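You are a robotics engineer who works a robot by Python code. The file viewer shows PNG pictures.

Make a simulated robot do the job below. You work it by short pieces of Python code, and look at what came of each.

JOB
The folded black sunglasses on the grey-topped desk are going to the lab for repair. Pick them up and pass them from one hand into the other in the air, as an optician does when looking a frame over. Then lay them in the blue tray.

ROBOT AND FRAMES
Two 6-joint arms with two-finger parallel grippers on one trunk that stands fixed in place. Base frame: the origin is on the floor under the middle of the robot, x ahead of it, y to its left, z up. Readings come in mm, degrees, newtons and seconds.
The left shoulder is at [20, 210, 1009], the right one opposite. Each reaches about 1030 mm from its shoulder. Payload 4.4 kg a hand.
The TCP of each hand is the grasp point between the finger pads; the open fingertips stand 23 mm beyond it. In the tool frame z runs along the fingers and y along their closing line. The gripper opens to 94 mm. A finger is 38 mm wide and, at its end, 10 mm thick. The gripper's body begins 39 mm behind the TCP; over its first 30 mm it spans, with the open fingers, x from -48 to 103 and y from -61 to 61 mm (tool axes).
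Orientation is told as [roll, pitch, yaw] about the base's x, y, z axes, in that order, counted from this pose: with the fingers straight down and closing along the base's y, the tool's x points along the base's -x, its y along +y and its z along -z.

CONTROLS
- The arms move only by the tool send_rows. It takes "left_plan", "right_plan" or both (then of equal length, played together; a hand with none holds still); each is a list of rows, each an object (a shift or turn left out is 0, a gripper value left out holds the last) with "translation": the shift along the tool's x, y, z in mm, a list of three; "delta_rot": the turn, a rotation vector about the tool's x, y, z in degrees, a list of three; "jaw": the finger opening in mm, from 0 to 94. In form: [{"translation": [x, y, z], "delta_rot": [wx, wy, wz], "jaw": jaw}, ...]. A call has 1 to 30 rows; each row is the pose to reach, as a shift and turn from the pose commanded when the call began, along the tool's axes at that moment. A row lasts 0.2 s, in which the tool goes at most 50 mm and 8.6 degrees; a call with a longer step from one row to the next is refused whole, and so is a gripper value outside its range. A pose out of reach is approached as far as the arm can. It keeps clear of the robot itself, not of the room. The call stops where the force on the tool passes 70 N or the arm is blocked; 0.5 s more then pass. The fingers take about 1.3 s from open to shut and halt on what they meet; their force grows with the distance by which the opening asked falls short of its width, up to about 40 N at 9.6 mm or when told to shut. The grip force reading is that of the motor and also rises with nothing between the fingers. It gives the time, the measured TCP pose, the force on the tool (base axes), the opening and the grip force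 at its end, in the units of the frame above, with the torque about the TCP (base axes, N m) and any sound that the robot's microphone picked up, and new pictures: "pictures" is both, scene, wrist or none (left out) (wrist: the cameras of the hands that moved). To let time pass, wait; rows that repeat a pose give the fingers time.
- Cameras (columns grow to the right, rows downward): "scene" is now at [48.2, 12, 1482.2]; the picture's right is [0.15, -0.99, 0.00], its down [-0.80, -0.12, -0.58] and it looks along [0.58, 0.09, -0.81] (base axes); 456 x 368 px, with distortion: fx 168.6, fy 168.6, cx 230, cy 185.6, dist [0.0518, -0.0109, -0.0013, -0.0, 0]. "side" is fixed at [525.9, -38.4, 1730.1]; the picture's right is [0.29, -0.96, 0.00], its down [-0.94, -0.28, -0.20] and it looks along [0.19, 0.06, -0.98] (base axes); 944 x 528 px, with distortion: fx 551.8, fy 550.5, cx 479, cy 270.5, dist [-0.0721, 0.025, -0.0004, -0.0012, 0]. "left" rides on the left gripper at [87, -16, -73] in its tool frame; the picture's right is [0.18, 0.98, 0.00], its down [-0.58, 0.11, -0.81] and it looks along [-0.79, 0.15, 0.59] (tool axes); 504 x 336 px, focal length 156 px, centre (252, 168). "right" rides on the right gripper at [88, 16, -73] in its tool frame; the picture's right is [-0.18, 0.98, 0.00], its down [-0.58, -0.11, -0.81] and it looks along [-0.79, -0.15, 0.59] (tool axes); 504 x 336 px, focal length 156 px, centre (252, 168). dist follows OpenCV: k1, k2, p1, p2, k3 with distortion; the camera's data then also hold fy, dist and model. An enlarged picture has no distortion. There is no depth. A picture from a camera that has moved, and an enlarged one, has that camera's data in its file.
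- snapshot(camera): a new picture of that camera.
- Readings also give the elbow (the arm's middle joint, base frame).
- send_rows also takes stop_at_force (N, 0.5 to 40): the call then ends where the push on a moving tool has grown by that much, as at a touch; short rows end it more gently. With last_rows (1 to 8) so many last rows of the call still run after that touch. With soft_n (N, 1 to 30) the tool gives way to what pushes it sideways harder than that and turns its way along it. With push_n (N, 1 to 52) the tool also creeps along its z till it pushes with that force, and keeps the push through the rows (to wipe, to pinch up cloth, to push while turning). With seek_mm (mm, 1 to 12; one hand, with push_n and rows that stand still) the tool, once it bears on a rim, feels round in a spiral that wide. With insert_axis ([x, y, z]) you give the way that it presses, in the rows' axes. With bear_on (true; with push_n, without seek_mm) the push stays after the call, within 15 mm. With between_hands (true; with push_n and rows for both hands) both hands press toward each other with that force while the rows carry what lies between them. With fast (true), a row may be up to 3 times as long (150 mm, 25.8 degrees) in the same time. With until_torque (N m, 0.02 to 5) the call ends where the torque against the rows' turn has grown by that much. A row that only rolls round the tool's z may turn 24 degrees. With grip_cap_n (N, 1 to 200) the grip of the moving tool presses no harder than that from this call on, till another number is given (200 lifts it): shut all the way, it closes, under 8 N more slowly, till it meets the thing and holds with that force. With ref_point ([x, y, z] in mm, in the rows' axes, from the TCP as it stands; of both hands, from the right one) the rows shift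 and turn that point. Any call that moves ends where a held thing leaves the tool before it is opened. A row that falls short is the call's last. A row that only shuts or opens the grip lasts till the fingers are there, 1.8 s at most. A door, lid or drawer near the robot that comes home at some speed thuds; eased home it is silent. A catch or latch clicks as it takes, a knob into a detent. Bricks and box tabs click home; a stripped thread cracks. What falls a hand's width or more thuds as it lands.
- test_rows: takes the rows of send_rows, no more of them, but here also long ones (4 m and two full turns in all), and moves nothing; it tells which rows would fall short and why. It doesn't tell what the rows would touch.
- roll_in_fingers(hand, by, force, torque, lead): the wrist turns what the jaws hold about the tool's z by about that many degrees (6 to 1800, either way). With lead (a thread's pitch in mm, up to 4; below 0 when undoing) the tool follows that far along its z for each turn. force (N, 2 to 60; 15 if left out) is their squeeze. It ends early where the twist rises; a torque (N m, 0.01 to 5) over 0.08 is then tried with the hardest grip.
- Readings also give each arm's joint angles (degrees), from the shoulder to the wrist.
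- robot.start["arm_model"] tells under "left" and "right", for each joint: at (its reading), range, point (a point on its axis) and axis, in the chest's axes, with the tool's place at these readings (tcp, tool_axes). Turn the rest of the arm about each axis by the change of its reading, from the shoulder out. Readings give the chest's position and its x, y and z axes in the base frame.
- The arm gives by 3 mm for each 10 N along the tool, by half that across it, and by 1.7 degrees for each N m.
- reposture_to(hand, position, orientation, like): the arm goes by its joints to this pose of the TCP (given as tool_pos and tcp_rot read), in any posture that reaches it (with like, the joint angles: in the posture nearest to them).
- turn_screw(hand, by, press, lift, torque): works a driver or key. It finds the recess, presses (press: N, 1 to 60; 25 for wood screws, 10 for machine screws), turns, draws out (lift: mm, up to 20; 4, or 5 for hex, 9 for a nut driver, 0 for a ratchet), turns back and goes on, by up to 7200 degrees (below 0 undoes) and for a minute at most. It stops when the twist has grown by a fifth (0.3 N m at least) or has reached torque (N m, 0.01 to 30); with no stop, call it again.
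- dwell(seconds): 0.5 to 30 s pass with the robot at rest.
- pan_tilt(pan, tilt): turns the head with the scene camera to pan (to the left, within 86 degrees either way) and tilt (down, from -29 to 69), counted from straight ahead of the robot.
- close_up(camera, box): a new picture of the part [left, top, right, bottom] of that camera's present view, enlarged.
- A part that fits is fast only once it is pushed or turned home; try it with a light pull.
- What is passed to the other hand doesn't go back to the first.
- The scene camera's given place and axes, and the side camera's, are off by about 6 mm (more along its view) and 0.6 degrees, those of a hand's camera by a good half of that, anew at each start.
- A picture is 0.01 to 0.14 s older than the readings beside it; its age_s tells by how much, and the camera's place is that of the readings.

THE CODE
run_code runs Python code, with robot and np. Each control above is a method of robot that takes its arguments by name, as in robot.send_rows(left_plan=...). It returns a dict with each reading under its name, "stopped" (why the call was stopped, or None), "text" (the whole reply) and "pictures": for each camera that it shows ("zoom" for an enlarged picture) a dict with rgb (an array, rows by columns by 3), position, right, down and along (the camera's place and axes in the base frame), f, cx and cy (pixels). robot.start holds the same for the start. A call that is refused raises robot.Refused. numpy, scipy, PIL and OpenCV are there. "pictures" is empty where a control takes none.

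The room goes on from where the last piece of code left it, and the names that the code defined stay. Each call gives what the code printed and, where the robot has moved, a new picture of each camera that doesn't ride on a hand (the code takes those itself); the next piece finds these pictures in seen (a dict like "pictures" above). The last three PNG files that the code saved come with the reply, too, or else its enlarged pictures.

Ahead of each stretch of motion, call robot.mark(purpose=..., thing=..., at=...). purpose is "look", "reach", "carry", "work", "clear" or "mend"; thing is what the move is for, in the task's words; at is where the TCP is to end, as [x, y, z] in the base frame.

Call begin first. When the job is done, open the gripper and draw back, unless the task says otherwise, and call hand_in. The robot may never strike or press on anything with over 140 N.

Request:
begin()

```text
The code runs in /workdir/runs/start0.
time_s: 0.0
left_tool_pos: [522.5, 252.8, 1019.0]
left_tcp_rot: [0.1, 0.1, 0.0]
left_force: [0.3, -0.1, -0.2]
left_torque: [0.04, -0.03, -0.01]
left_opening: 94.1
left_finger_force: 0.0
left_joint angles: [-9.8, 20.5, 0.0, 118.6, -27.1, 47.7, 29.5]
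left_elbow: [221.2, 322.7, 1417.6]
right_tool_pos: [509.9, -273.1, 1055.4]
right_tcp_rot: [0.0, 0.0, 0.1]
right_force: [-1.2, -0.2, -0.3]
right_torque: [0.0, 0.01, 0.01]
right_opening: 93.9
right_finger_force: 0.1
right_joint angles: [-9.5, 16.4, 0.0, 117.5, -25.3, 52.4, 26.1]
right_elbow: [188.2, -333.1, 1428.3]
chest position: [-0.4, 0.2, 1008.4]
chest axes: [[1.0, 0.0, 0.0], [0.0, 1.0, 0.0], [0.0, 0.0, 1.0]]
head pan, tilt: [8.7, 54.4]
at 0 s; pictures: scene, side
```

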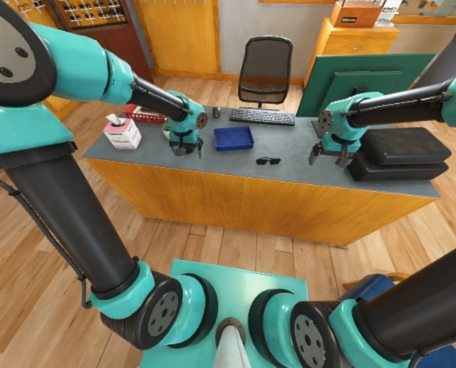

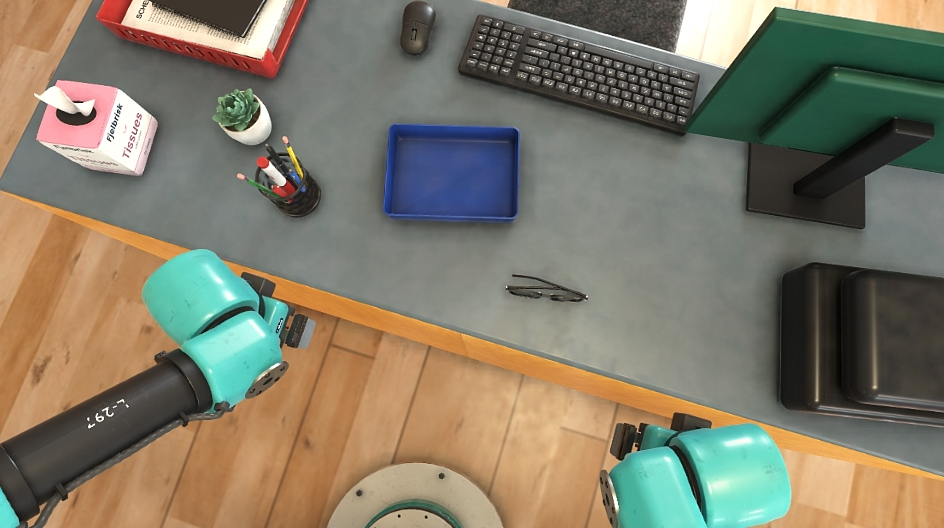

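```python
print(robot.start.keys())
print(robot.start['arm_model'])
for k,v in robot.start['pictures'].items():
    print(k,{a:b for a,b in v.items() if a!='rgb'})
from PIL import Image
z1=robot.close_up(camera='side',box=[490,250,610,330])
z2=robot.close_up(camera='scene',box=[240,140,300,185])
for z in (z1,z2):
    print(z['text']); print({a:b for a,b in z['pictures']['zoom'].items() if a!='rgb'}, z['pictures']['zoom']['rgb'].shape)
```

```text
dict_keys(['stopped', 'text', 'time_s', 'left_tool_pos', 'left_tcp_rot', 'left_force', 'left_torque', 'left_opening', 'left_finger_force', 'left_joint angles', 'left_elbow', 'right_tool_pos', 'right_tcp_rot', 'right_force', 'right_torque', 'right_opening', 'right_finger_force', 'right_joint angles', 'right_elbow', 'chest position', 'chest axes', 'head pan, tilt', 'pictures', 'arm_model'])
{'left': {'at': [-9.83, 20.54, 0.0, 118.62, -27.15, 47.75, 29.47], 'range': [[-129.0, 129.0], [-84.0, 118.0], [0.0, 0.0], [2.0, 147.0], [-164.0, 164.0], [-115.0, 115.0], [-172.0, 172.0]], 'point': [[20.0, 148.4, -167.7], [20.0, 209.6, 0.0], [68.5, 246.8, 126.3], [219.5, 322.4, 409.7], [326.4, 283.4, 357.0], [523.5, 253.1, 187.6], [523.5, 253.1, 117.6]], 'axis': [[0.0, 0.3429, 0.9394], [0.1707, 0.9256, -0.3379], [0.0, 0.0, 0.0], [0.1707, 0.9256, -0.3379], [-0.6443, 0.3643, 0.6725], [0.4921, 0.8706, -0.0001], [0.0001, 0.0001, 1.0]], 'slides': [False, False, False, False, False, False, False], 'tcp': [523.5, 253.1, 10.6], 'tool_axes': [[-1.0, 0.0, 0.0001], [0.0, 1.0, -0.0001], [-0.0001, -0.0001, -1.0]]}, 'right': {'at': [-9.47, 16.41, 0.0, 117.45, -25.28, 52.39, 26.13], 'range': [[-129.0, 129.0], [-84.0, 118.0], [0.0, 0.0], [2.0, 147.0], [-164.0, 164.0], [-115.0, 115.0], [-172.0, 172.0]], 'point': [[20.0, -148.4, -167.7], [20.0, -209.6, 0.0], [59.1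, -249.6, 128.6], [189.1, -333.0, 420.1], [301.4, -297.4, 377.2], [511.7, -272.9, 223.5], [511.7, -272.9, 153.5]], 'axis': [[0.0, 0.3429, -0.9394], [-0.1645, 0.9266, 0.3382], [0.0, 0.0, 0.0], [-0.1645, 0.9266, 0.3382], [0.7112, 0.349, -0.6103], [-0.4406, 0.8977, 0.0], [0.0, 0.0, -1.0]], 'slides': [False, False, False, False, False, False, False], 'tcp': [511.7, -272.9, 46.5], 'tool_axes': [[-1.0, -0.0001, 0.0], [-0.0001, 1.0, 0.0], [0.0, 0.0, -1.0]]}}
scene {'position': array([  48.2,   12. , 1482.2]), 'right': array([ 0.1517, -0.9884,  0.    ]), 'down': array([-0.8034, -0.1233, -0.5826]), 'along': array([ 0.5758,  0.0884, -0.8128]), 'f': 168.6, 'cx': 230.0, 'cy': 185.6, 'fy': 168.6, 'dist': array([ 0.0518, -0.0109, -0.0013, -0.    ,  0.    ]), 'model': 'radial', 'age_s': 0.026}
right {'position': array([ 424.6, -254.4, 1127.3]), 'right': array([0.1833, 0.983 , 0.    ]), 'down': array([ 0.5804, -0.1082,  0.8071]), 'along': array([ 0.7935, -0.148 , -0.5904]), 'f': 156.2, 'cx': 252.0, 'cy': 168.0, 'age_s': 0.027}
left {'position': array([ 436.1,  235.5, 1092.5]), 'right': array([-1.843e-01,  9.829e-01, -1.000e-04]), 'down': array([0.5821, 0.1092, 0.8057]), 'along': array([ 0.792 ,  0.1484, -0.5922]), 'f': 156.2, 'cx': 252.0, 'cy': 168.0, 'age_s': 0.041}
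side {'position': array([ 525.9,  -38.4, 1730.1]), 'right': array([ 0.2874, -0.9578,  0.    ]), 'down': array([-0.9378, -0.2814, -0.2032]), 'along': array([ 0.1946,  0.0584, -0.9791]), 'f': 551.8, 'cx': 479.0, 'cy': 270.5, 'fy': 550.5, 'dist': array([-0.0721,  0.025 , -0.0004, -0.0012,  0.    ]), 'model': 'radial', 'age_s': 0.049}
6.49 times; it has an f, cx and cy of its own
{'position': array([ 525.9,  -38.4, 1730.1]), 'right': array([ 0.2874, -0.9578,  0.    ]), 'down': array([-0.9378, -0.2814, -0.2032]), 'along': array([ 0.1946,  0.0584, -0.9791]), 'f': 3579.9, 'cx': 8.7, 'cy': 133.6, 'age_s': 0.049} (523, 944, 3)
7.67 times; it has an f, cx and cy of its own
{'position': array([  48.2,   12. , 1482.2]), 'right': array([ 0.1517, -0.9884,  0.    ]), 'down': array([-0.8034, -0.1233, -0.5826]), 'along': array([ 0.5758,  0.0884, -0.8128]), 'f': 1293.6, 'cx': -76.6, 'cy': 362.3, 'age_s': 0.026} (373, 456, 3)
at 0 s; pictures: 002_zoom.png, 003_zoom.png
```

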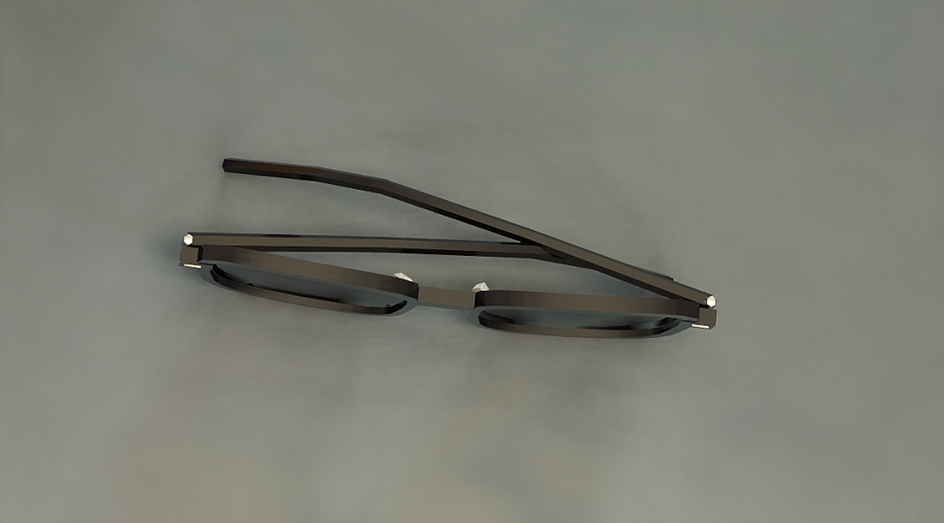

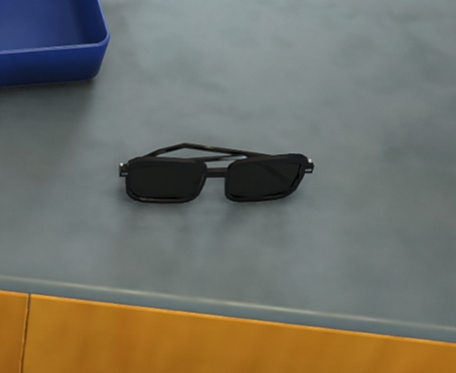

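```python
import cv2
from scipy.spatial.transform import Rotation as Rot
np.set_printoptions(precision=2,suppress=True)
def ray(p,u,v):
    if 'dist' in p:
        K=np.array([[p['f'],0,p['cx']],[0,p.get('fy',p['f']),p['cy']],[0,0,1]])
        x,y=cv2.undistortPoints(np.array([[[u,v]]],float),K,np.array(p['dist']))[0,0]
    else:
        x=(u-p['cx'])/p['f'];y=(v-p['cy'])/p['f']
    d=np.array(p['along'])+x*np.array(p['right'])+y*np.array(p['down'])
    return np.array(p['position'],float),d/np.linalg.norm(d)
def tri(*rs):
    A=np.zeros((3,3));b=np.zeros(3)
    for o,d in rs:
        M=np.eye(3)-np.outer(d,d);A+=M;b+=M@o
    X=np.linalg.solve(A,b)
    return X,[round(float(np.linalg.norm(np.cross(X-o,d))),1) for o,d in rs]
def onz(p,u,v,z):
    o,d=ray(p,u,v);return o+d*(z-o[2])/d[2]
def proj(p,X):
    q=np.array(X,float)-p['position'];z=q@p['along'];x=q@p['right']/z;y=q@p['down']/z
    if 'dist' in p:
        k1,k2,p1,p2,k3=p['dist'];r=x*x+y*y;s=1+k1*r+k2*r*r+k3*r**3
        x,y=x*s+2*p1*x*y+p2*(r+2*x*x),y*s+p1*(r+2*y*y)+2*p2*x*y
    return np.array([p['cx']+p['f']*x,p['cy']+p.get('fy',p['f'])*y])
def zoom(cam,box): return robot.close_up(camera=cam,box=[int(b) for b in box])['pictures']['zoom']
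def save(p,n,s=1):
    im=Image.fromarray(p['rgb'] if isinstance(p,dict) else p)
    if s!=1: im=im.resize((int(im.width*s),int(im.height*s)),Image.LANCZOS)
    im.save(n)
S1=z1['pictures']['zoom'];C1=z2['pictures']['zoom']
print(tri(ray(S1,188,240),ray(C1,122,165)),tri(ray(S1,711,300),ray(C1,310,161)))
R0=robot.start['pictures']['right'];L0=robot.start['pictures']['left']
save(R0,'r.png',2);save(L0,'l.png',2)
C2=zoom('scene',[251,148,285,174]);save(C2,'c.png',2)
```

```text
(array([690.36, -32.09, 837.56]), [4.5, 4.5]) (array([ 713.72, -161.34,  837.98]), [5.7, 5.7])
at 0 s; pictures: r.png, l.png, c.png
```

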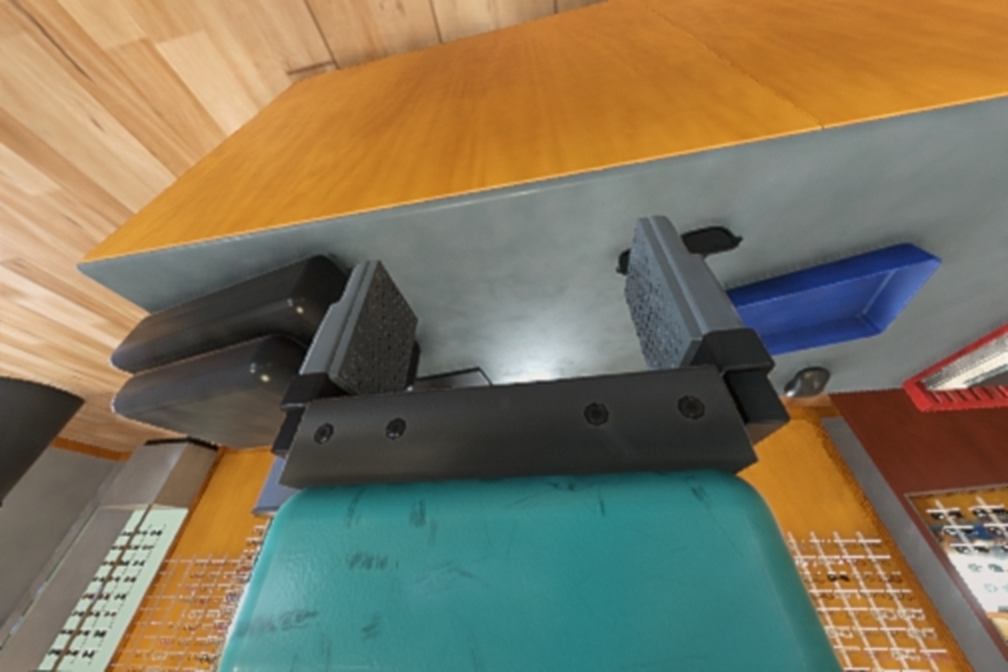

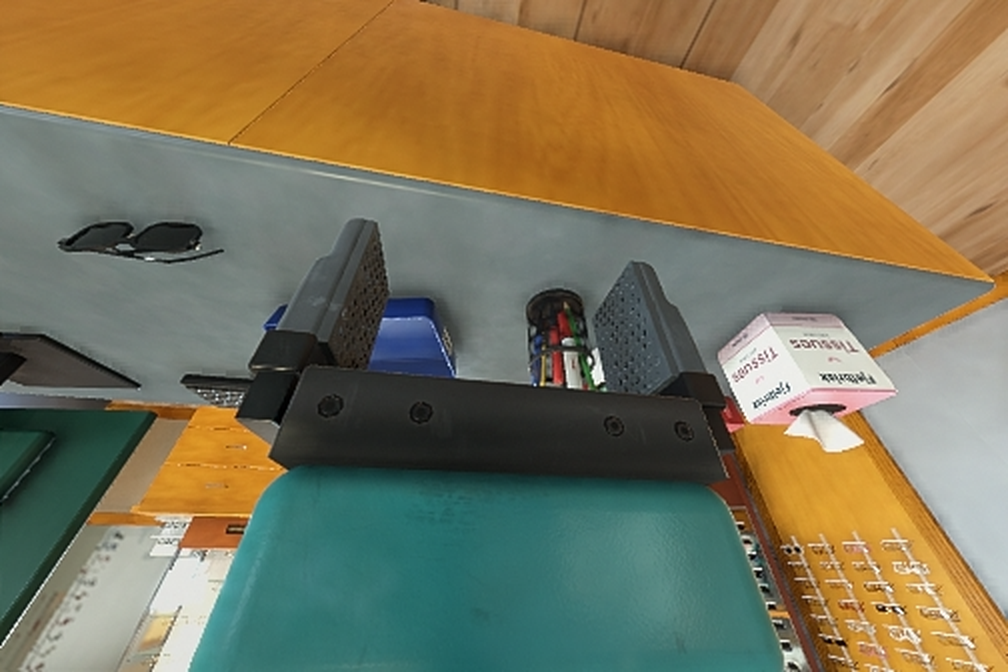

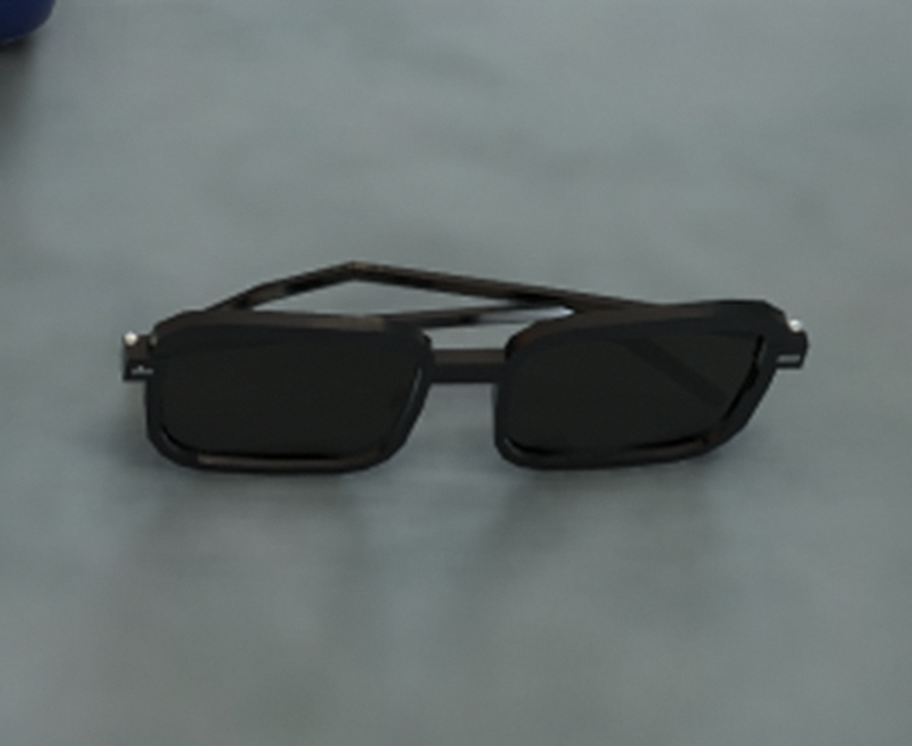

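```python
L1=zoom('left',[20,90,120,155]);save(L1,'l.png',2)
R1=zoom('right',[295,90,395,155]);save(R1,'r.png',2)
S2=zoom('side',[365,110,545,235]);save(S2,'s.png',1)
```

```text
at 0 s; pictures: l.png, r.png, s.png
```

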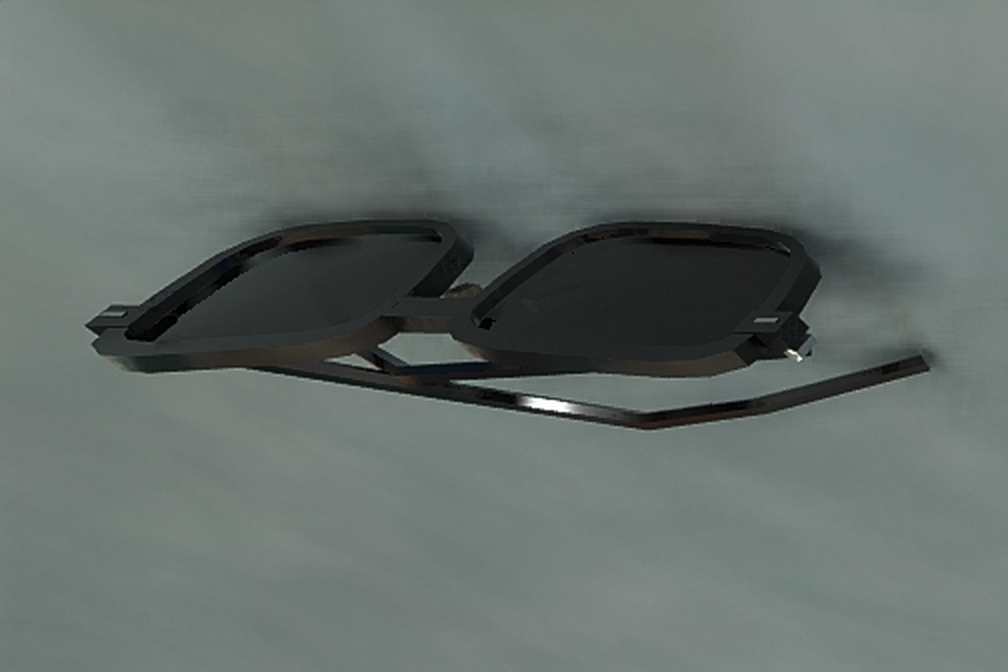

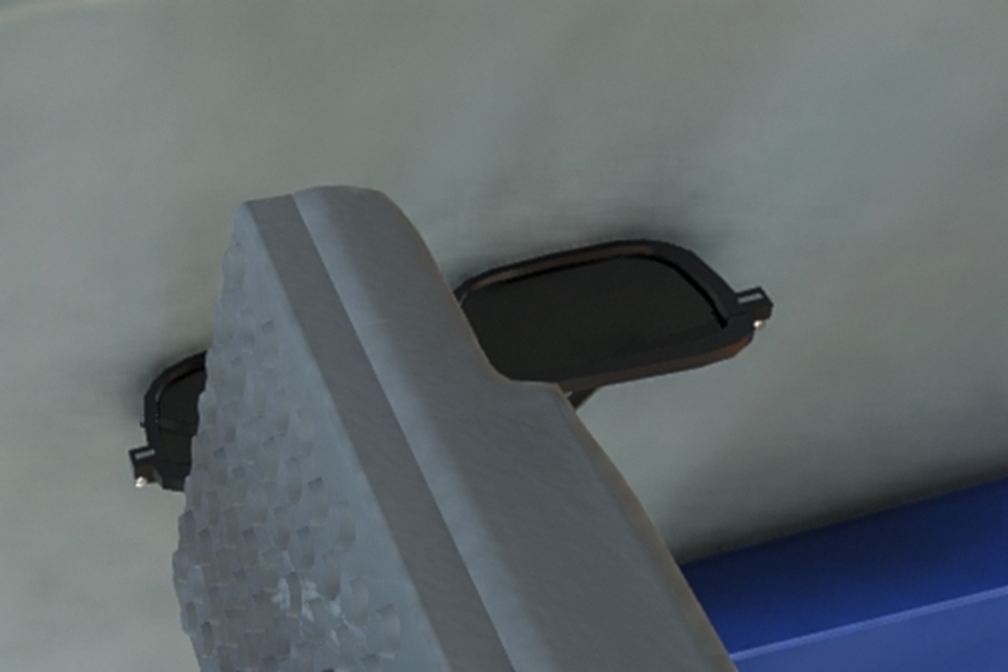

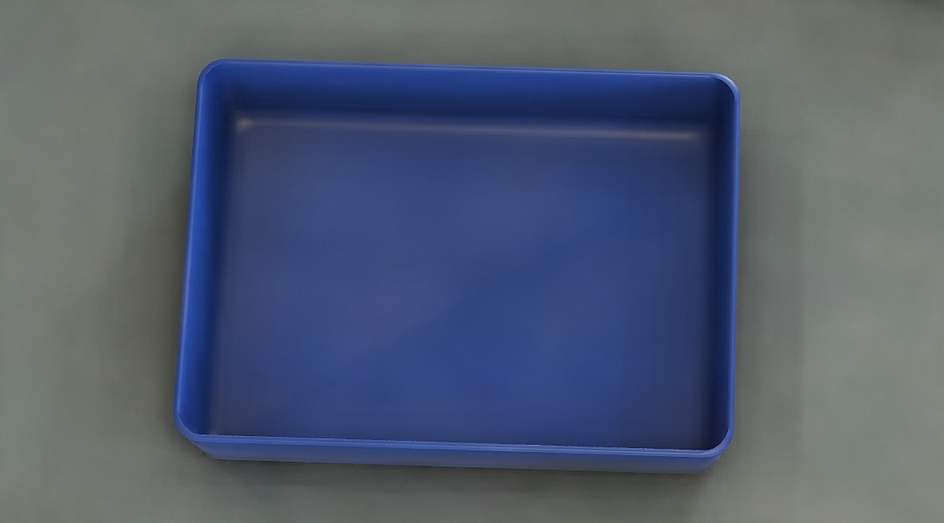

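```python
obs={
'hingeL':[('side',S1,188,240),('scene',C2,65.5,169.5),('left',L1,397.5,177),('right',R1,379.5,162)],
'hingeR':[('side',S1,711,300),('scene',C2,398,162.5),('right',R1,70.5,241.5)],
'plateL':[('side',S1,192,266),('scene',C2,71,185.5),('left',L1,382.5,160),('right',R1,375,149)],
'plateR':[('side',S1,701,326),('scene',C2,395,179.5),('left',L1,57,157),('right',R1,72,227)],
'tip':[('side',S1,226,165),('left',L1,462.5,181)],
'bend':[('side',S1,385,183),('scene',C2,178,132),('left',L1,324,212.5)],
}
for k,v in obs.items(): print(k,tri(*[ray(p,u,w) for _,p,u,w in v]))
C3=zoom('scene',[205,118,265,160]);save(C3,'c.png',2)
R2=zoom('right',[360,105,480,185]);save(R2,'r.png',2)
S3=zoom('side',[420,305,520,365]);save(S3,'s.png',1)
```

```text
hingeL (array([691.99, -32.1 , 834.4 ]), [4.6, 4.9, 0.4, 0.7])
hingeR (array([ 715.17, -162.61,  835.27]), [5.1, 6.3, 1.4])
plateL (array([686.08, -35.1 , 832.12]), [4.4, 5.1, 0.2, 0.8])
plateR (array([ 709.01, -162.03,  831.49]), [5.5, 6.3, 0.5, 1.1])
tip (array([720.45, -39.35, 800.78]), [1.8, 1.8])
bend (array([720.45, -75.31, 833.27]), [5.3, 5.1, 1.0])
at 0 s; pictures: c.png, r.png, s.png
```

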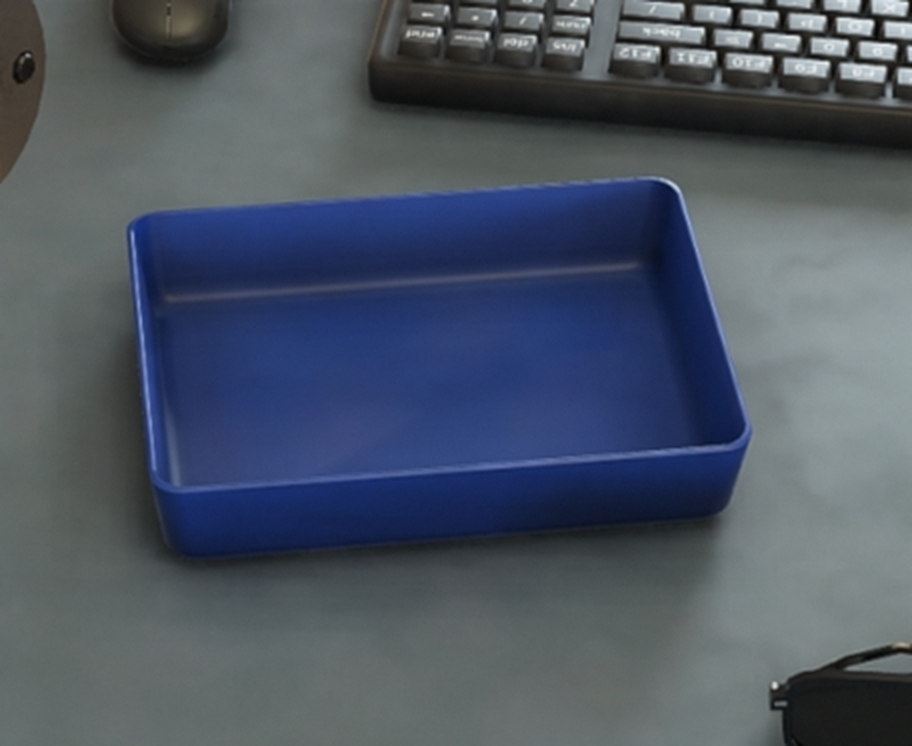

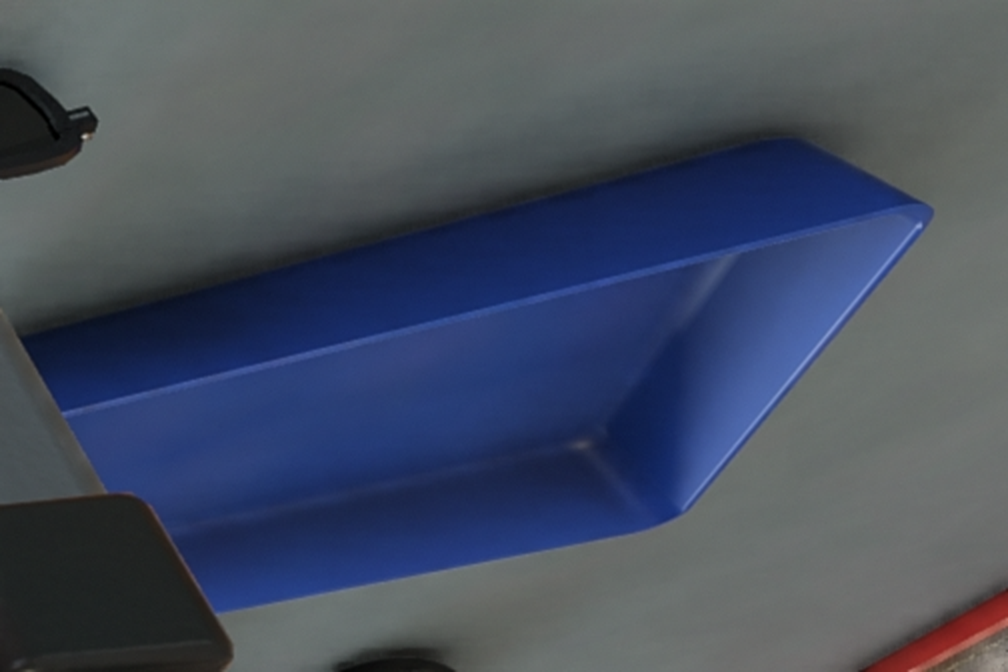

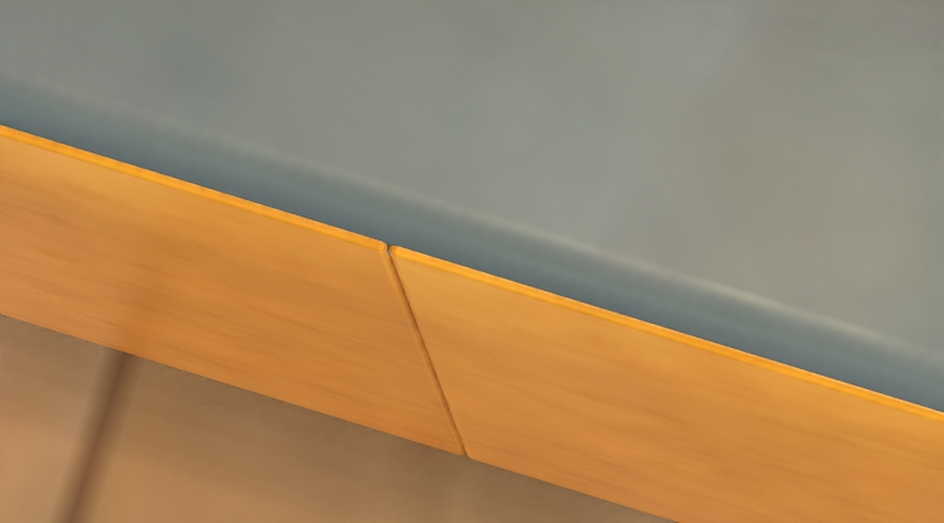

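```python
from scipy.optimize import least_squares
S0=robot.start['pictures']['side'];C0=robot.start['pictures']['scene']
obs.update({
'seam':[('side',S3,389,246),('scene',C1,29,293),('left',L0,115,72),('right',R0,411,64)],
'trayFL':[('side',S2,182,431),('scene',C3,79,243),('right',R2,463,105)],
'trayFR':[('side',S2,726,445),('scene',C3,372.5,220.5)],
'trayBL':[('side',S2,206,66),('scene',C3,67.5,109),('right',R2,335,260)],
'trayBR':[('side',S2,733,81),('scene',C3,335.5,91)],
})
cams=['side','scene','left','right']
def corr(p,c):
    q=dict(p);Rm=Rot.from_rotvec(np.radians(c[3:])).as_matrix()
    q['position']=p['position']+c[:3]
    for a in('right','down','along'):q[a]=Rm@p[a]
    return q
names=list(obs)
def res(x):
    r=[]
    for i,c in enumerate(cams):
        s=1 if i<2 else .55
        r+=list(x[6*i:6*i+3]/(4*s))+list(x[6*i+3:6*i+6]/(.4*s))
    for j,n in enumerate(names):
        X=x[24+3*j:27+3*j]
        for c,p,u,v in obs[n]:
            i=cams.index(c);o,d=ray(corr(p,x[6*i:6*i+6]),u,v)
            r+=list(np.cross(X-o,d)/(1.5 if n[:4] in('tray','seam','tip','bend') else .5))
    return np.array(r)
x0=np.r_[np.zeros(24),np.concatenate([tri(*[ray(p,u,w) for _,p,u,w in obs[n]])[0] for n in names])]
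sol=least_squares(res,x0);x=sol.x
cov=np.linalg.inv(sol.jac.T@sol.jac);sd=np.sqrt(np.diag(cov))
CC={c:x[6*i:6*i+6] for i,c in enumerate(cams)};print(CC,sol.cost)
P={n:x[24+3*j:27+3*j] for j,n in enumerate(names)}
for j,n in enumerate(names):print(n,P[n],sd[24+3*j:27+3*j])
s1=corr(S1,CC['side']);c2=corr(C2,CC['scene']);l1=corr(L1,CC['left']);r1=corr(R1,CC['right'])
print('rim bottom L',tri(ray(s1,300,305),ray(c2,135,236)), 'R',tri(ray(s1,580,338),ray(c2,305,233)))
print('rim top front L',tri(ray(s1,305,272),ray(c2,145,164)), 'R',tri(ray(s1,590,308),ray(c2,325,160)))
print('bridge',tri(ray(s1,445,302),ray(c2,234,182)))
print('tray bottom FL',tri(ray(corr(S2,CC['side']),205,454),ray(corr(C3,CC['scene']),88,276),ray(corr(R2,CC['right']),398,69)))
```

```text
{'side': array([ 1.39,  1.24, -3.46,  0.13, -0.06,  0.14]), 'scene': array([-4.42, -1.56,  3.47, -0.11,  0.02, -0.24]), 'left': array([ 0.2 , -0.54,  0.36, -0.04, -0.02, -0.02]), 'right': array([ 0.72,  0.63, -0.36,  0.  , -0.01, -0.01])} 3.567486952209585
hingeL [692.29 -32.87 834.62] [2.54 2.03 2.82]
hingeR [ 715.76 -163.29  834.71] [2.76 2.17 3.02]
plateL [686.39 -35.86 832.32] [2.51 2.03 2.82]
plateR [ 709.18 -162.75  831.72] [2.68 2.17 2.95]
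tip [719.89 -36.78 804.05] [3.13 2.47 3.88]
bend [721.32 -76.65 832.65] [3.02 2.33 3.4 ]
seam [600.82  19.52 794.08] [2.43 2.13 3.33]
trayFL [752.89 197.86 842.67] [3.26 2.64 3.64]
trayFR [811.61 -14.58 840.63] [3.81 2.41 4.46]
trayBL [906.98 239.12 842.96] [4.17 2.98 3.97]
trayBR [965.04  26.29 841.72] [4.93 2.67 4.97]
rim bottom L (array([689.89, -65.31, 803.92]), [0.2, 0.2]) R (array([ 703.13, -135.59,  802.47]), [2.1, 2.1])
rim top front L (array([691.34, -63.12, 843.25]), [0.1, 0.1]) R (array([ 703.04, -133.02,  844.2 ]), [0.6, 0.6])
bridge (array([695.88, -99.24, 834.17]), [0.1, 0.1])
tray bottom FL (array([756.09, 194.27, 806.58]), [0.9, 0.3, 0.7])
at 0 s; pictures: none, as the robot has not moved
```

```python
S4=zoom('side',[120,230,380,430]);save(S4,'a.png',1)
C4=zoom('scene',[150,80,230,165]);save(C4,'b.png',2)
C5=zoom('scene',[295,85,385,175]);save(C5,'c.png',2)
```

```text
at 0 s; pictures: a.png, b.png, c.png
```

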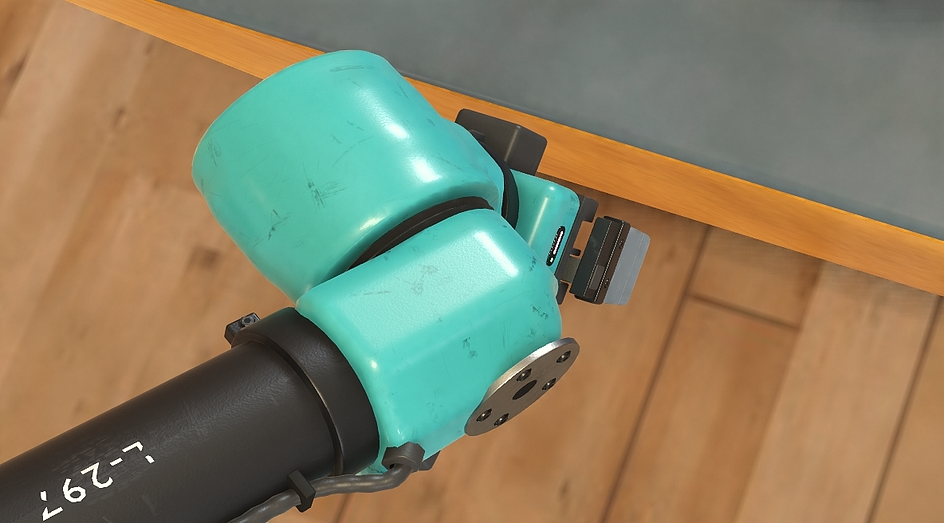

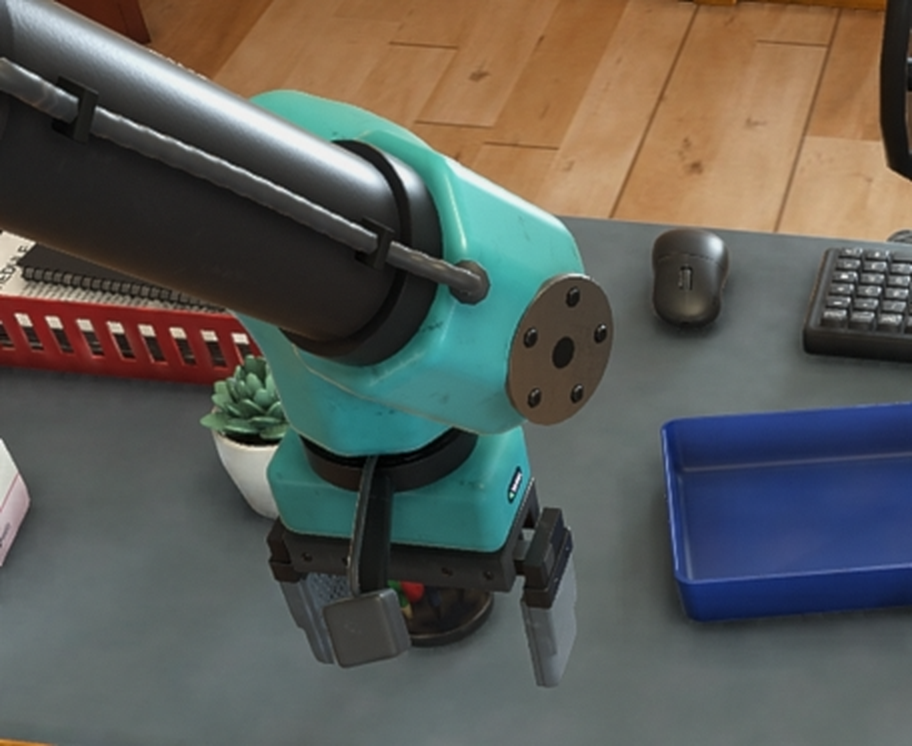

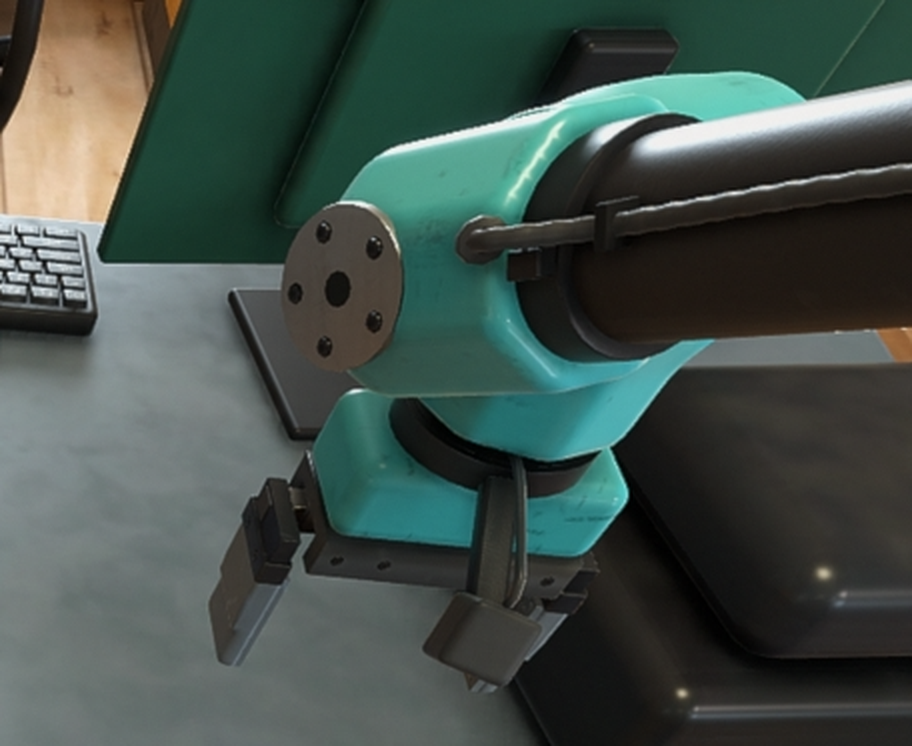

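```python
s4=corr(S4,CC['side']);c4=corr(C4,CC['scene']);s0=corr(S0,CC['side']);c0=corr(C0,CC['scene']);l0=corr(L0,CC['left'])
print('disc',tri(ray(s4,523,388),ray(c4,281.5,175.5)))
print('housing end',onz(s4,195,170,1196),onz(s4,375,55,1196))
for z in (1060,1080,1100): print('block',onz(s4,462,110,z),onz(s4,520,127,z),onz(s4,546,142,z))
print('finger',onz(s4,650,236,998),onz(s4,628,303,998))
print('monitor BL',tri(ray(s0,687,132),ray(corr(C5,CC['scene']),50,130)),'TL',tri(ray(s0,776,8),ray(c0,317,56)))
print('box', tri(ray(s0,782,405),ray(c0,353,181)), onz(s0,782,275,850),onz(s0,845,275,900))
S5=zoom('side',[200,80,350,230]);save(S5,'a.png',1)
L2=zoom('left',[120,95,250,195]);save(L2,'b.png',2)
S6=zoom('side',[580,395,810,528]);save(S6,'c.png',1)
G0=(P['hingeL']+P['hingeR'])/2;U=P['hingeL']-P['hingeR'];U[2]=0;U/=np.linalg.norm(U);Z=np.array([0,0,1.]);N=np.cross(U,Z)
print(G0,U,N,np.degrees(np.arctan2(N[1],N[0])))
def loc(X): d=X-G0; return np.array([d@U,d@N,X[2]])
for n,(u,v,z) in dict(endL=(180,255,833),endR=(717,317,833),rimLtop_out=(203,258,843),rimLtop_in=(415,297,843),rimLbot=(300,307,806),rimRtop_in=(477,305,843),rimRtop_out=(697,318,843),rimRbot=(580,339,806),tip=(226,158,806),bend=(385,179,834),mid=(315,167,822),outer_a=(540,234,834),outer_b=(620,263,834),innertip=(672,278,806),innerbend=(535,245,834)).items(): print(n,loc(onz(s1,u,v,z)))
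```

```text
disc (array([ 471.46,  157.93, 1191.51]), [1.9, 1.9])
housing end [ 511.91  309.25 1196.  ] [ 574.22  260.51 1196.  ]
block [ 572.93  285.48 1060.  ] [ 573.23  255.3  1060.  ] [ 569.97  240.5  1060.  ]
block [ 571.56  275.8  1080.  ] [ 571.86  246.53 1080.  ] [ 568.69  232.17 1080.  ]
block [ 570.19  266.12 1100.  ] [ 570.48  237.75 1100.  ] [ 567.41  223.84 1100.  ]
finger [542.99 196.12 998.  ] [507.03 194.93 998.  ]
monitor BL (array([1017.46, -243.66,  894.04]), [2.7, 2.7]) TL (array([1034.2 , -242.96, 1182.63]), [0.2, 0.2])
box (array([ 638.5 , -518.76,  811.44]), [5.7, 5.7]) [ 840.14 -464.82  850.  ] [ 852.04 -539.24  900.  ]
[704.02 -98.08 834.66] [-0.18  0.98  0.  ] [ 0.98  0.18 -0.  ] 10.201481320007113
endL [ 67.82  -3.79 833.  ]
endR [-68.4   -3.95 833.  ]
rimLtop_out [ 62.28  -5.67 843.  ]
rimLtop_in [  8.66  -9.39 843.  ]
rimLbot [ 34.66  -9.02 806.  ]
rimRtop_in [ -6.89  -9.62 843.  ]
rimRtop_out [-61.68  -6.56 843.  ]
rimRbot [-38.35  -9.   806.  ]
tip [ 57.86  28.08 806.  ]
bend [ 18.2   21.51 834.  ]
mid [ 35.42  25.05 822.  ]
outer_a [-22.12  11.9  834.  ]
outer_b [-42.83   6.82 834.  ]
innertip [-60.81   9.76 806.  ]
innerbend [-21.1    8.94 834.  ]
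at 0 s; pictures: a.png, b.png, c.png
```

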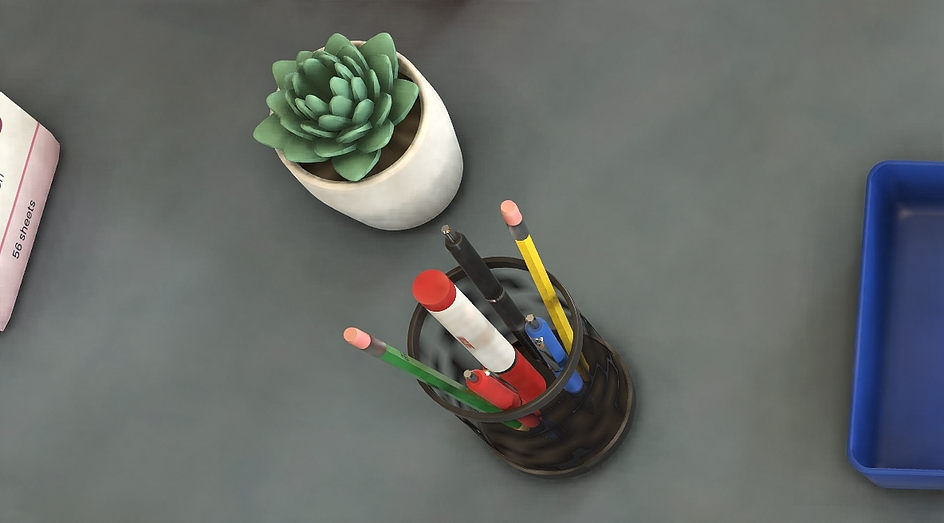

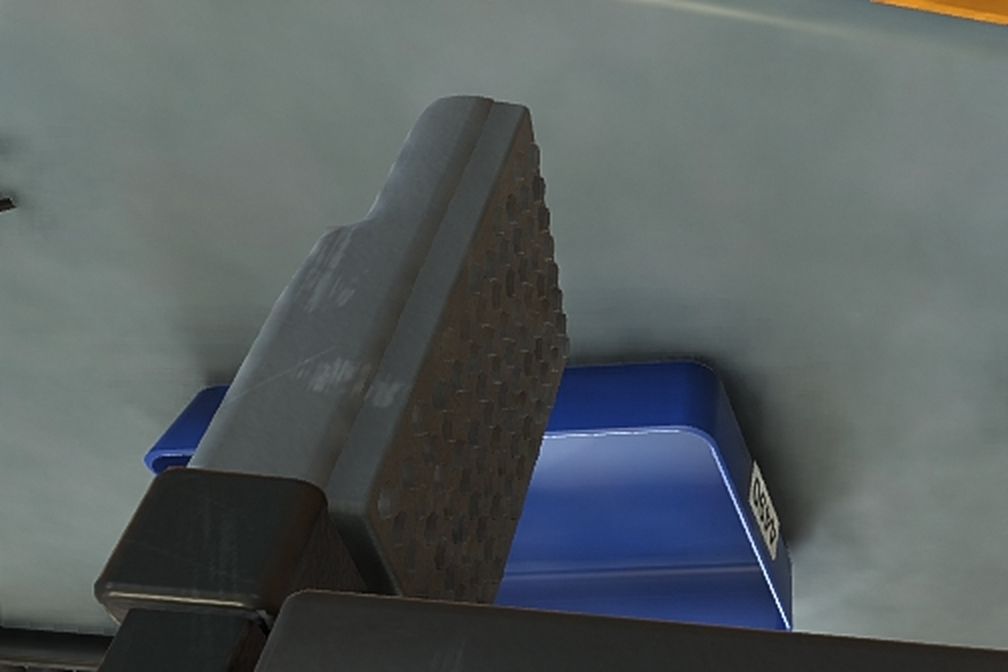

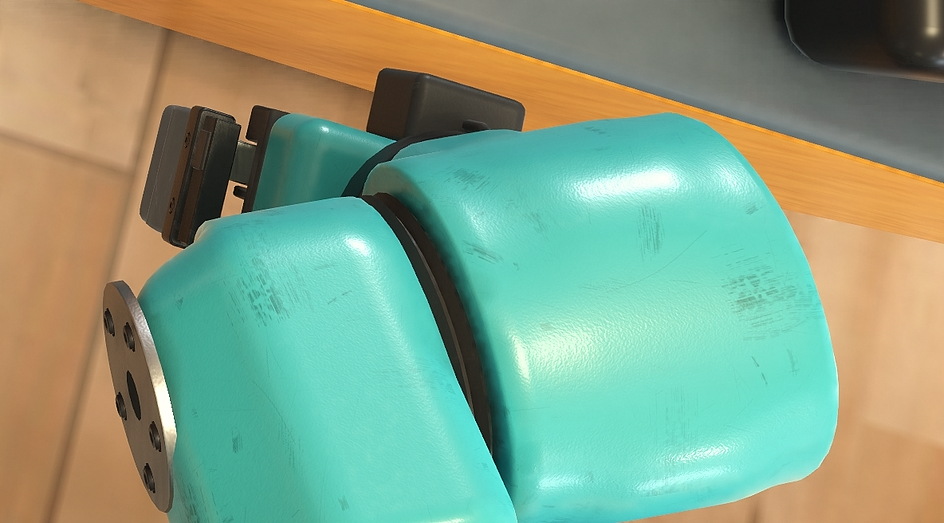

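```python
AM=robot.start['arm_model'];CH=np.array(robot.start['chest position'])
RB=np.diag([-1.,1,-1])
def rpy2R(r): return Rot.from_euler('xyz',r,degrees=True).as_matrix()@RB
def R2rpy(R): return Rot.from_matrix(R@RB).as_euler('xyz',degrees=True)
def fk(h,q):
    m=AM[h];R=np.eye(3);t=np.zeros(3);pts=[];ax=[]
    for i in range(7):
        a=np.array(m['axis'][i]);p=np.array(m['point'][i])
        pts.append(R@p+t+CH);ax.append(R@a)
        if np.linalg.norm(a)<.5: continue
        Ri=Rot.from_rotvec(a/np.linalg.norm(a)*np.radians(q[i]-m['at'][i])).as_matrix()
        t=t+R@(p-Ri@p);R=R@Ri
    return R@np.array(m['tcp'])+t+CH,R@np.array(m['tool_axes']).T,pts,ax
idx=[0,1,3,4,5,6]
def ik(h,p,R,q0=None):
    q0=np.array(AM[h]['at'] if q0 is None else q0,float);rg=np.array(AM[h]['range'])[idx]
    def f(v):
        q=np.zeros(7);q[idx]=v;a,b,_,_=fk(h,q)
        return np.r_[a-p,200*Rot.from_matrix(b@R.T).as_rotvec()]
    s=least_squares(f,np.clip(q0[idx],rg[:,0]+.01,rg[:,1]-.01),bounds=(rg[:,0],rg[:,1]));q=np.zeros(7);q[idx]=s.x
    return q,np.sqrt(2*s.cost)
def frame(yaw):
    n=np.array([np.cos(np.radians(yaw)),np.sin(np.radians(yaw)),0]);return np.cross(Z,n),n
def handR(h,yaw,th,camout=True):
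    u,n=frame(yaw);o=u*(1 if h=='left' else -1);t=np.radians(th)
    z=-o*np.sin(t)-Z*np.cos(t);x=(o*np.cos(t)-Z*np.sin(t))*(1 if camout else -1)
    return np.c_[x,np.cross(z,x),z]
def cyl(a,b,r,n=6,m=16):
    d=(b-a)/np.linalg.norm(b-a);e=np.cross(d,[.3,.5,.81]);e/=np.linalg.norm(e);g=np.cross(d,e)
    an=np.linspace(0,2*np.pi,m,endpoint=False);ring=np.outer(np.cos(an),e)+np.outer(np.sin(an),g)
    return np.vstack([a+(b-a)*s+r*ring for s in np.linspace(0,1,n)]+[a,b,a+r/2*ring,b+r/2*ring])
def box(lo,hi,n=5): return np.array(np.meshgrid(*[np.linspace(l,h,n) for l,h in zip(lo,hi)])).reshape(3,-1).T
def cloud(h,q):
    p,R,pts,ax=fk(h,q);w=pts[5];a=ax[5]*(-1 if h=='left' else 1);f=(w-pts[4])/np.linalg.norm(w-pts[4]);s=-1 if h=='left' else 1
    al=np.array([-.79,-.15*s,.59]);dn=np.array([-.58,-.11*s,-.81]);rt=np.cross(dn,al)
    cam=np.array([87,16*s,-73])+box([-16,-16,-24],[16,16,0],3)@np.array([rt,dn,al])
    return dict(body=p+np.vstack([box([-25,-61,-95],[25,61,-39]),box([-48,-20,-95],[-25,20,-55],3)])@R.T,cam=p+cam@R.T,
      wrist=np.vstack([cyl(w-48*a,w+35*a,52),cyl(w+35*a,w+92*a,48),cyl(w+92*a,w+110*a,32),cyl(p-95*R[:,2],w,42)]),
      fore=np.vstack([cyl(w+55*a,w+55*a-80*f,48),cyl(w+50*a-80*f,pts[4],42,10)]))
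from scipy.spatial import cKDTree
def clear(A,B):
    return min((round(float(cKDTree(a).query(b)[0].min())),i,j) for i,a in A.items() for j,b in B.items())
for H in ([620,0,960],[700,0,950]):
  for yaw in (0,10):
    for tr,tl,co in ((30,30,True),(35,25,True),(35,20,True),(35,15,True),(30,20,True),(60,15,False),(55,20,False)):
        u,n=frame(yaw);H=np.array(H,float)
        qr,er=ik('right',H-46*u,handR('right',yaw,tr,co));ql,el=ik('left',H+40*u,handR('left',yaw,tl))
        print(H,yaw,tr,tl,co,qr.round(),ql.round(),round(er+el,1),clear(cloud('right',qr),cloud('left',ql)))
s5=corr(S5,CC['side']);print('cup base',onz(s5,555,398,804),'rim',onz(s5,494,339,900),'pencil',onz(s5,510,210,975),onz(s5,510,210,950),'plant',onz(s5,395,165,804),onz(s5,340,105,900))
```

```text
[620.   0. 960.] 0 30 30 True [-16.  41.   0.  96.  15.  41. -84.] [-17.  41.   0.  96.  15.  41. -84.] 0.0 (41, 'wrist', 'wrist')
[620.   0. 960.] 0 35 25 True [-15.  41.   0.  95.  22.  42. -91.] [-19.  41.   0.  97.   7.  41. -77.] 0.0 (42, 'wrist', 'wrist')
[620.   0. 960.] 0 35 20 True [-15.  41.   0.  95.  22.  42. -91.] [-20.  41.   0.  98.  -0.  41. -70.] 0.0 (30, 'wrist', 'wrist')
[620.   0. 960.] 0 35 15 True [-15.  41.   0.  95.  22.  42. -91.] [-21.  41.   0.  98.  -7.  42. -63.] 0.0 (19, 'wrist', 'wrist')
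[620.   0. 960.] 0 30 20 True [-16.  41.   0.  96.  15.  41. -84.] [-20.  41.   0.  98.  -0.  41. -70.] 0.0 (14, 'wrist', 'wrist')
[620.   0. 960.] 0 60 15 False [-6. 44.  0. 92. 53. 53. 60.] [-21.  41.   0.  98.  -7.  42. -63.] 0.0 (45, 'cam', 'wrist')
[620.   0. 960.] 0 55 20 False [-8. 43.  0. 93. 48. 50. 65.] [-20.  41.   0.  98.  -0.  41. -70.] 0.0 (44, 'cam', 'wrist')
[620.   0. 960.] 10 30 30 True [-16.  43.   0.  92.  14.  49. -93.] [-18.  39.   0. 101.  14.  33. -74.] 0.0 (45, 'wrist', 'wrist')
[620.   0. 960.] 10 35 25 True [-14.  43.   0.  90.  20.  50. -98.] [-19.  39.   0. 101.   5.  34. -66.] 0.0 (52, 'wrist', 'wrist')
[620.   0. 960.] 10 35 20 True [-14.  43.   0.  90.  20.  50. -98.] [-21.  40.   0. 102.  -3.  36. -58.] 0.0 (42, 'wrist', 'wrist')
[620.   0. 960.] 10 35 15 True [-14.  43.   0.  90.  20.  50. -98.] [-22.  40.   0. 102. -10.  38. -51.] 0.0 (33, 'wrist', 'wrist')
[620.   0. 960.] 10 30 20 True [-16.  43.   0.  92.  14.  49. -93.] [-21.  40.   0. 102.  -3.  36. -58.] 0.0 (26, 'wrist', 'wrist')
[620.   0. 960.] 10 60 15 False [-7. 47.  0. 86. 46. 63. 61.] [-22.  40.   0. 102. -10.  38. -51.] 0.0 (58, 'cam', 'wrist')
[620.   0. 960.] 10 55 20 False [-8. 46.  0. 87. 42. 60. 64.] [-21.  40.   0. 102.  -3.  36. -58.] 0.0 (54, 'cam', 'wrist')
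[700.   0. 950.] 0 30 30 True [-14.  49.   0.  80.  13.  49. -84.] [-15.  49.   0.  80.  13.  49. -83.] 0.0 (41, 'wrist', 'wrist')
[700.   0. 950.] 0 35 25 True [-13.  49.   0.  79.  19.  50. -89.] [-16.  49.   0.  80.   6.  49. -78.] 0.0 (43, 'wrist', 'wrist')
[700.   0. 950.] 0 35 20 True [-13.  49.   0.  79.  19.  50. -89.] [-17.  49.   0.  81.  -0.  50. -73.] 0.0 (29, 'wrist', 'wrist')
[700.   0. 950.] 0 35 15 True [-13.  49.   0.  79.  19.  50. -89.] [-19.  50.   0.  81.  -6.  51. -67.] 0.0 (15, 'wrist', 'wrist')
[700.   0. 950.] 0 30 20 True [-14.  49.   0.  80.  13.  49. -84.] [-17.  49.   0.  81.  -0.  50. -73.] 0.0 (14, 'wrist', 'wrist')
[700.   0. 950.] 0 60 15 False [-6. 52.  0. 76. 48. 59. 67.] [-19.  50.   0.  81.  -6.  51. -67.] 0.0 (42, 'cam', 'wrist')
[700.   0. 950.] 0 55 20 False [-7. 51.  0. 76. 43. 57. 71.] [-17.  49.   0.  81.  -0.  50. -73.] 0.0 (43, 'cam', 'wrist')
[700.   0. 950.] 10 30 30 True [-14.  52.   0.  74.  12.  58. -92.] [-15.  47.   0.  85.  12.  41. -74.] 0.0 (45, 'wrist', 'wrist')
[700.   0. 950.] 10 35 25 True [-13.  52.   0.  73.  18.  59. -96.] [-17.  47.   0.  85.   5.  42. -67.] 0.0 (49, 'wrist', 'wrist')
[700.   0. 950.] 10 35 20 True [-13.  52.   0.  73.  18.  59. -96.] [-18.  48.   0.  85.  -2.  44. -61.] 0.0 (40, 'wrist', 'wrist')
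[700.   0. 950.] 10 35 15 True [-13.  52.   0.  73.  18.  59. -96.] [-19.  48.   0.  85.  -8.  46. -56.] 0.0 (26, 'wrist', 'wrist')
[700.   0. 950.] 10 30 20 True [-14.  52.   0.  74.  12.  58. -92.] [-18.  48.   0.  85.  -2.  44. -61.] 0.0 (23, 'wrist', 'wrist')
[700.   0. 950.] 10 60 15 False [-6. 55.  0. 68. 43. 70. 67.] [-19.  48.   0.  85.  -8.  46. -56.] 0.0 (53, 'cam', 'wrist')
[700.   0. 950.] 10 55 20 False [-7. 54.  0. 69. 39. 67. 70.] [-18.  48.   0.  85.  -2.  44. -61.] 0.0 (52, 'cam', 'wrist')
cup base [752.12 369.04 804.  ] rim [747.79 364.59 900.  ] pencil [785.28 342.91 975.  ] [793.86 355.56 950.  ] plant [850.44 497.69 804.  ] [838.37 479.16 900.  ]
at 0 s; pictures: none, as the robot has not moved
```

```python
pl=np.array(robot.start['left_tool_pos']);Rl=rpy2R(robot.start['left_tcp_rot'])
for uv in ((527,106),(568,355),(368,510)):
    o,d=ray(L2,uv[0]/2,uv[1]/2);o=Rl.T@(o-pl);d=Rl.T@d;print('pad corner',o+d*(-47-o[1])/d[1])
cmd={h:(np.array(robot.start[h+'_tool_pos'],float),rpy2R(robot.start[h+'_tcp_rot'])) for h in('left','right')}
def row(h,p,R,jaw=None):
    p0,R0_=cmd[h];r={'translation':[float(v) for v in R0_.T@(p-p0)],'delta_rot':[float(v) for v in Rot.from_matrix(R0_.T@R).as_rotvec(degrees=True)]}
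    if jaw is not None:r['jaw']=float(jaw)
    return r
DESK=804
TR,TL=33,22
Rg=handR('right',10.2,TR);pg=G0-45*U+1.5*N;pg[2]=838
q,e=ik('right',pg,Rg);print(pg,R2rpy(Rg),q,e,{k:round(v[:,2].min()-DESK) for k,v in cloud('right',q).items()})
H=np.array([700,0,950.]);u,n=frame(15)
pr=H-45*u+1.5*n;Rr=handR('right',15,TR);plh=H+40*u+9*n-2*Z;Rlh=handR('left',15,TL)
print(clear(cloud('right',ik('right',pr,Rr)[0]),cloud('left',ik('left',plh,Rlh)[0])))
print(robot.test_rows(right_plan=[row('right',pg+80*Z,Rg),row('right',pg,Rg)])['text'])
print(robot.test_rows(right_plan=[row('right',pr,Rr),row('right',pr,Rr)],left_plan=[row('left',plh-80*Rlh[:,2]+30*u,Rlh),row('left',plh,Rlh)])['text'])
TC=np.mean([P[k] for k in('trayFL','trayFR','trayBL','trayBR')],0);print(TC)
pp=TC+35*u-3*n;pp[2]=839
q,e=ik('left',pp,Rlh);cl=cloud('left',q);print(pp,q,e,{k:round(v[:,2].min()-DESK) for k,v in cl.items()})
pens={'pens':cyl(np.array([750,367,804.]),np.array([750,367,985.]),50,12),'plant':cyl(np.array([845,490,804.]),np.array([845,490,920.]),50)}
print(clear(cl,pens))
print(robot.test_rows(left_plan=[row('left',pp+80*Z,Rlh),row('left',pp,Rlh)])['text'])
```

```text
pad corner [ 19.87 -47.    16.73]
pad corner [-16.02 -47.    17.25]
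pad corner [ 18.84 -47.   -30.45]
[ 713.47 -142.1   838.  ] [  0.  -33.  100.2] [  -2.8    57.42    0.     73.97   15.67   54.68 -106.17] 4.366211488386675e-13 {'body': 53, 'cam': 30, 'wrist': 91, 'fore': 179}
(39, 'wrist', 'wrist')
every row is in reach
every row is in reach
[859.13 112.17 842.  ]
[847.17 145.2  839.  ] [ -4.91  70.7    0.    44.4    0.91  59.25 -71.51] 3.418104228486524e-13 {'body': 62, 'cam': 53, 'wrist': 108, 'fore': 176}
(57, 'cam', 'pens')
every row is in reach
at 0 s; pictures: scene, side
```

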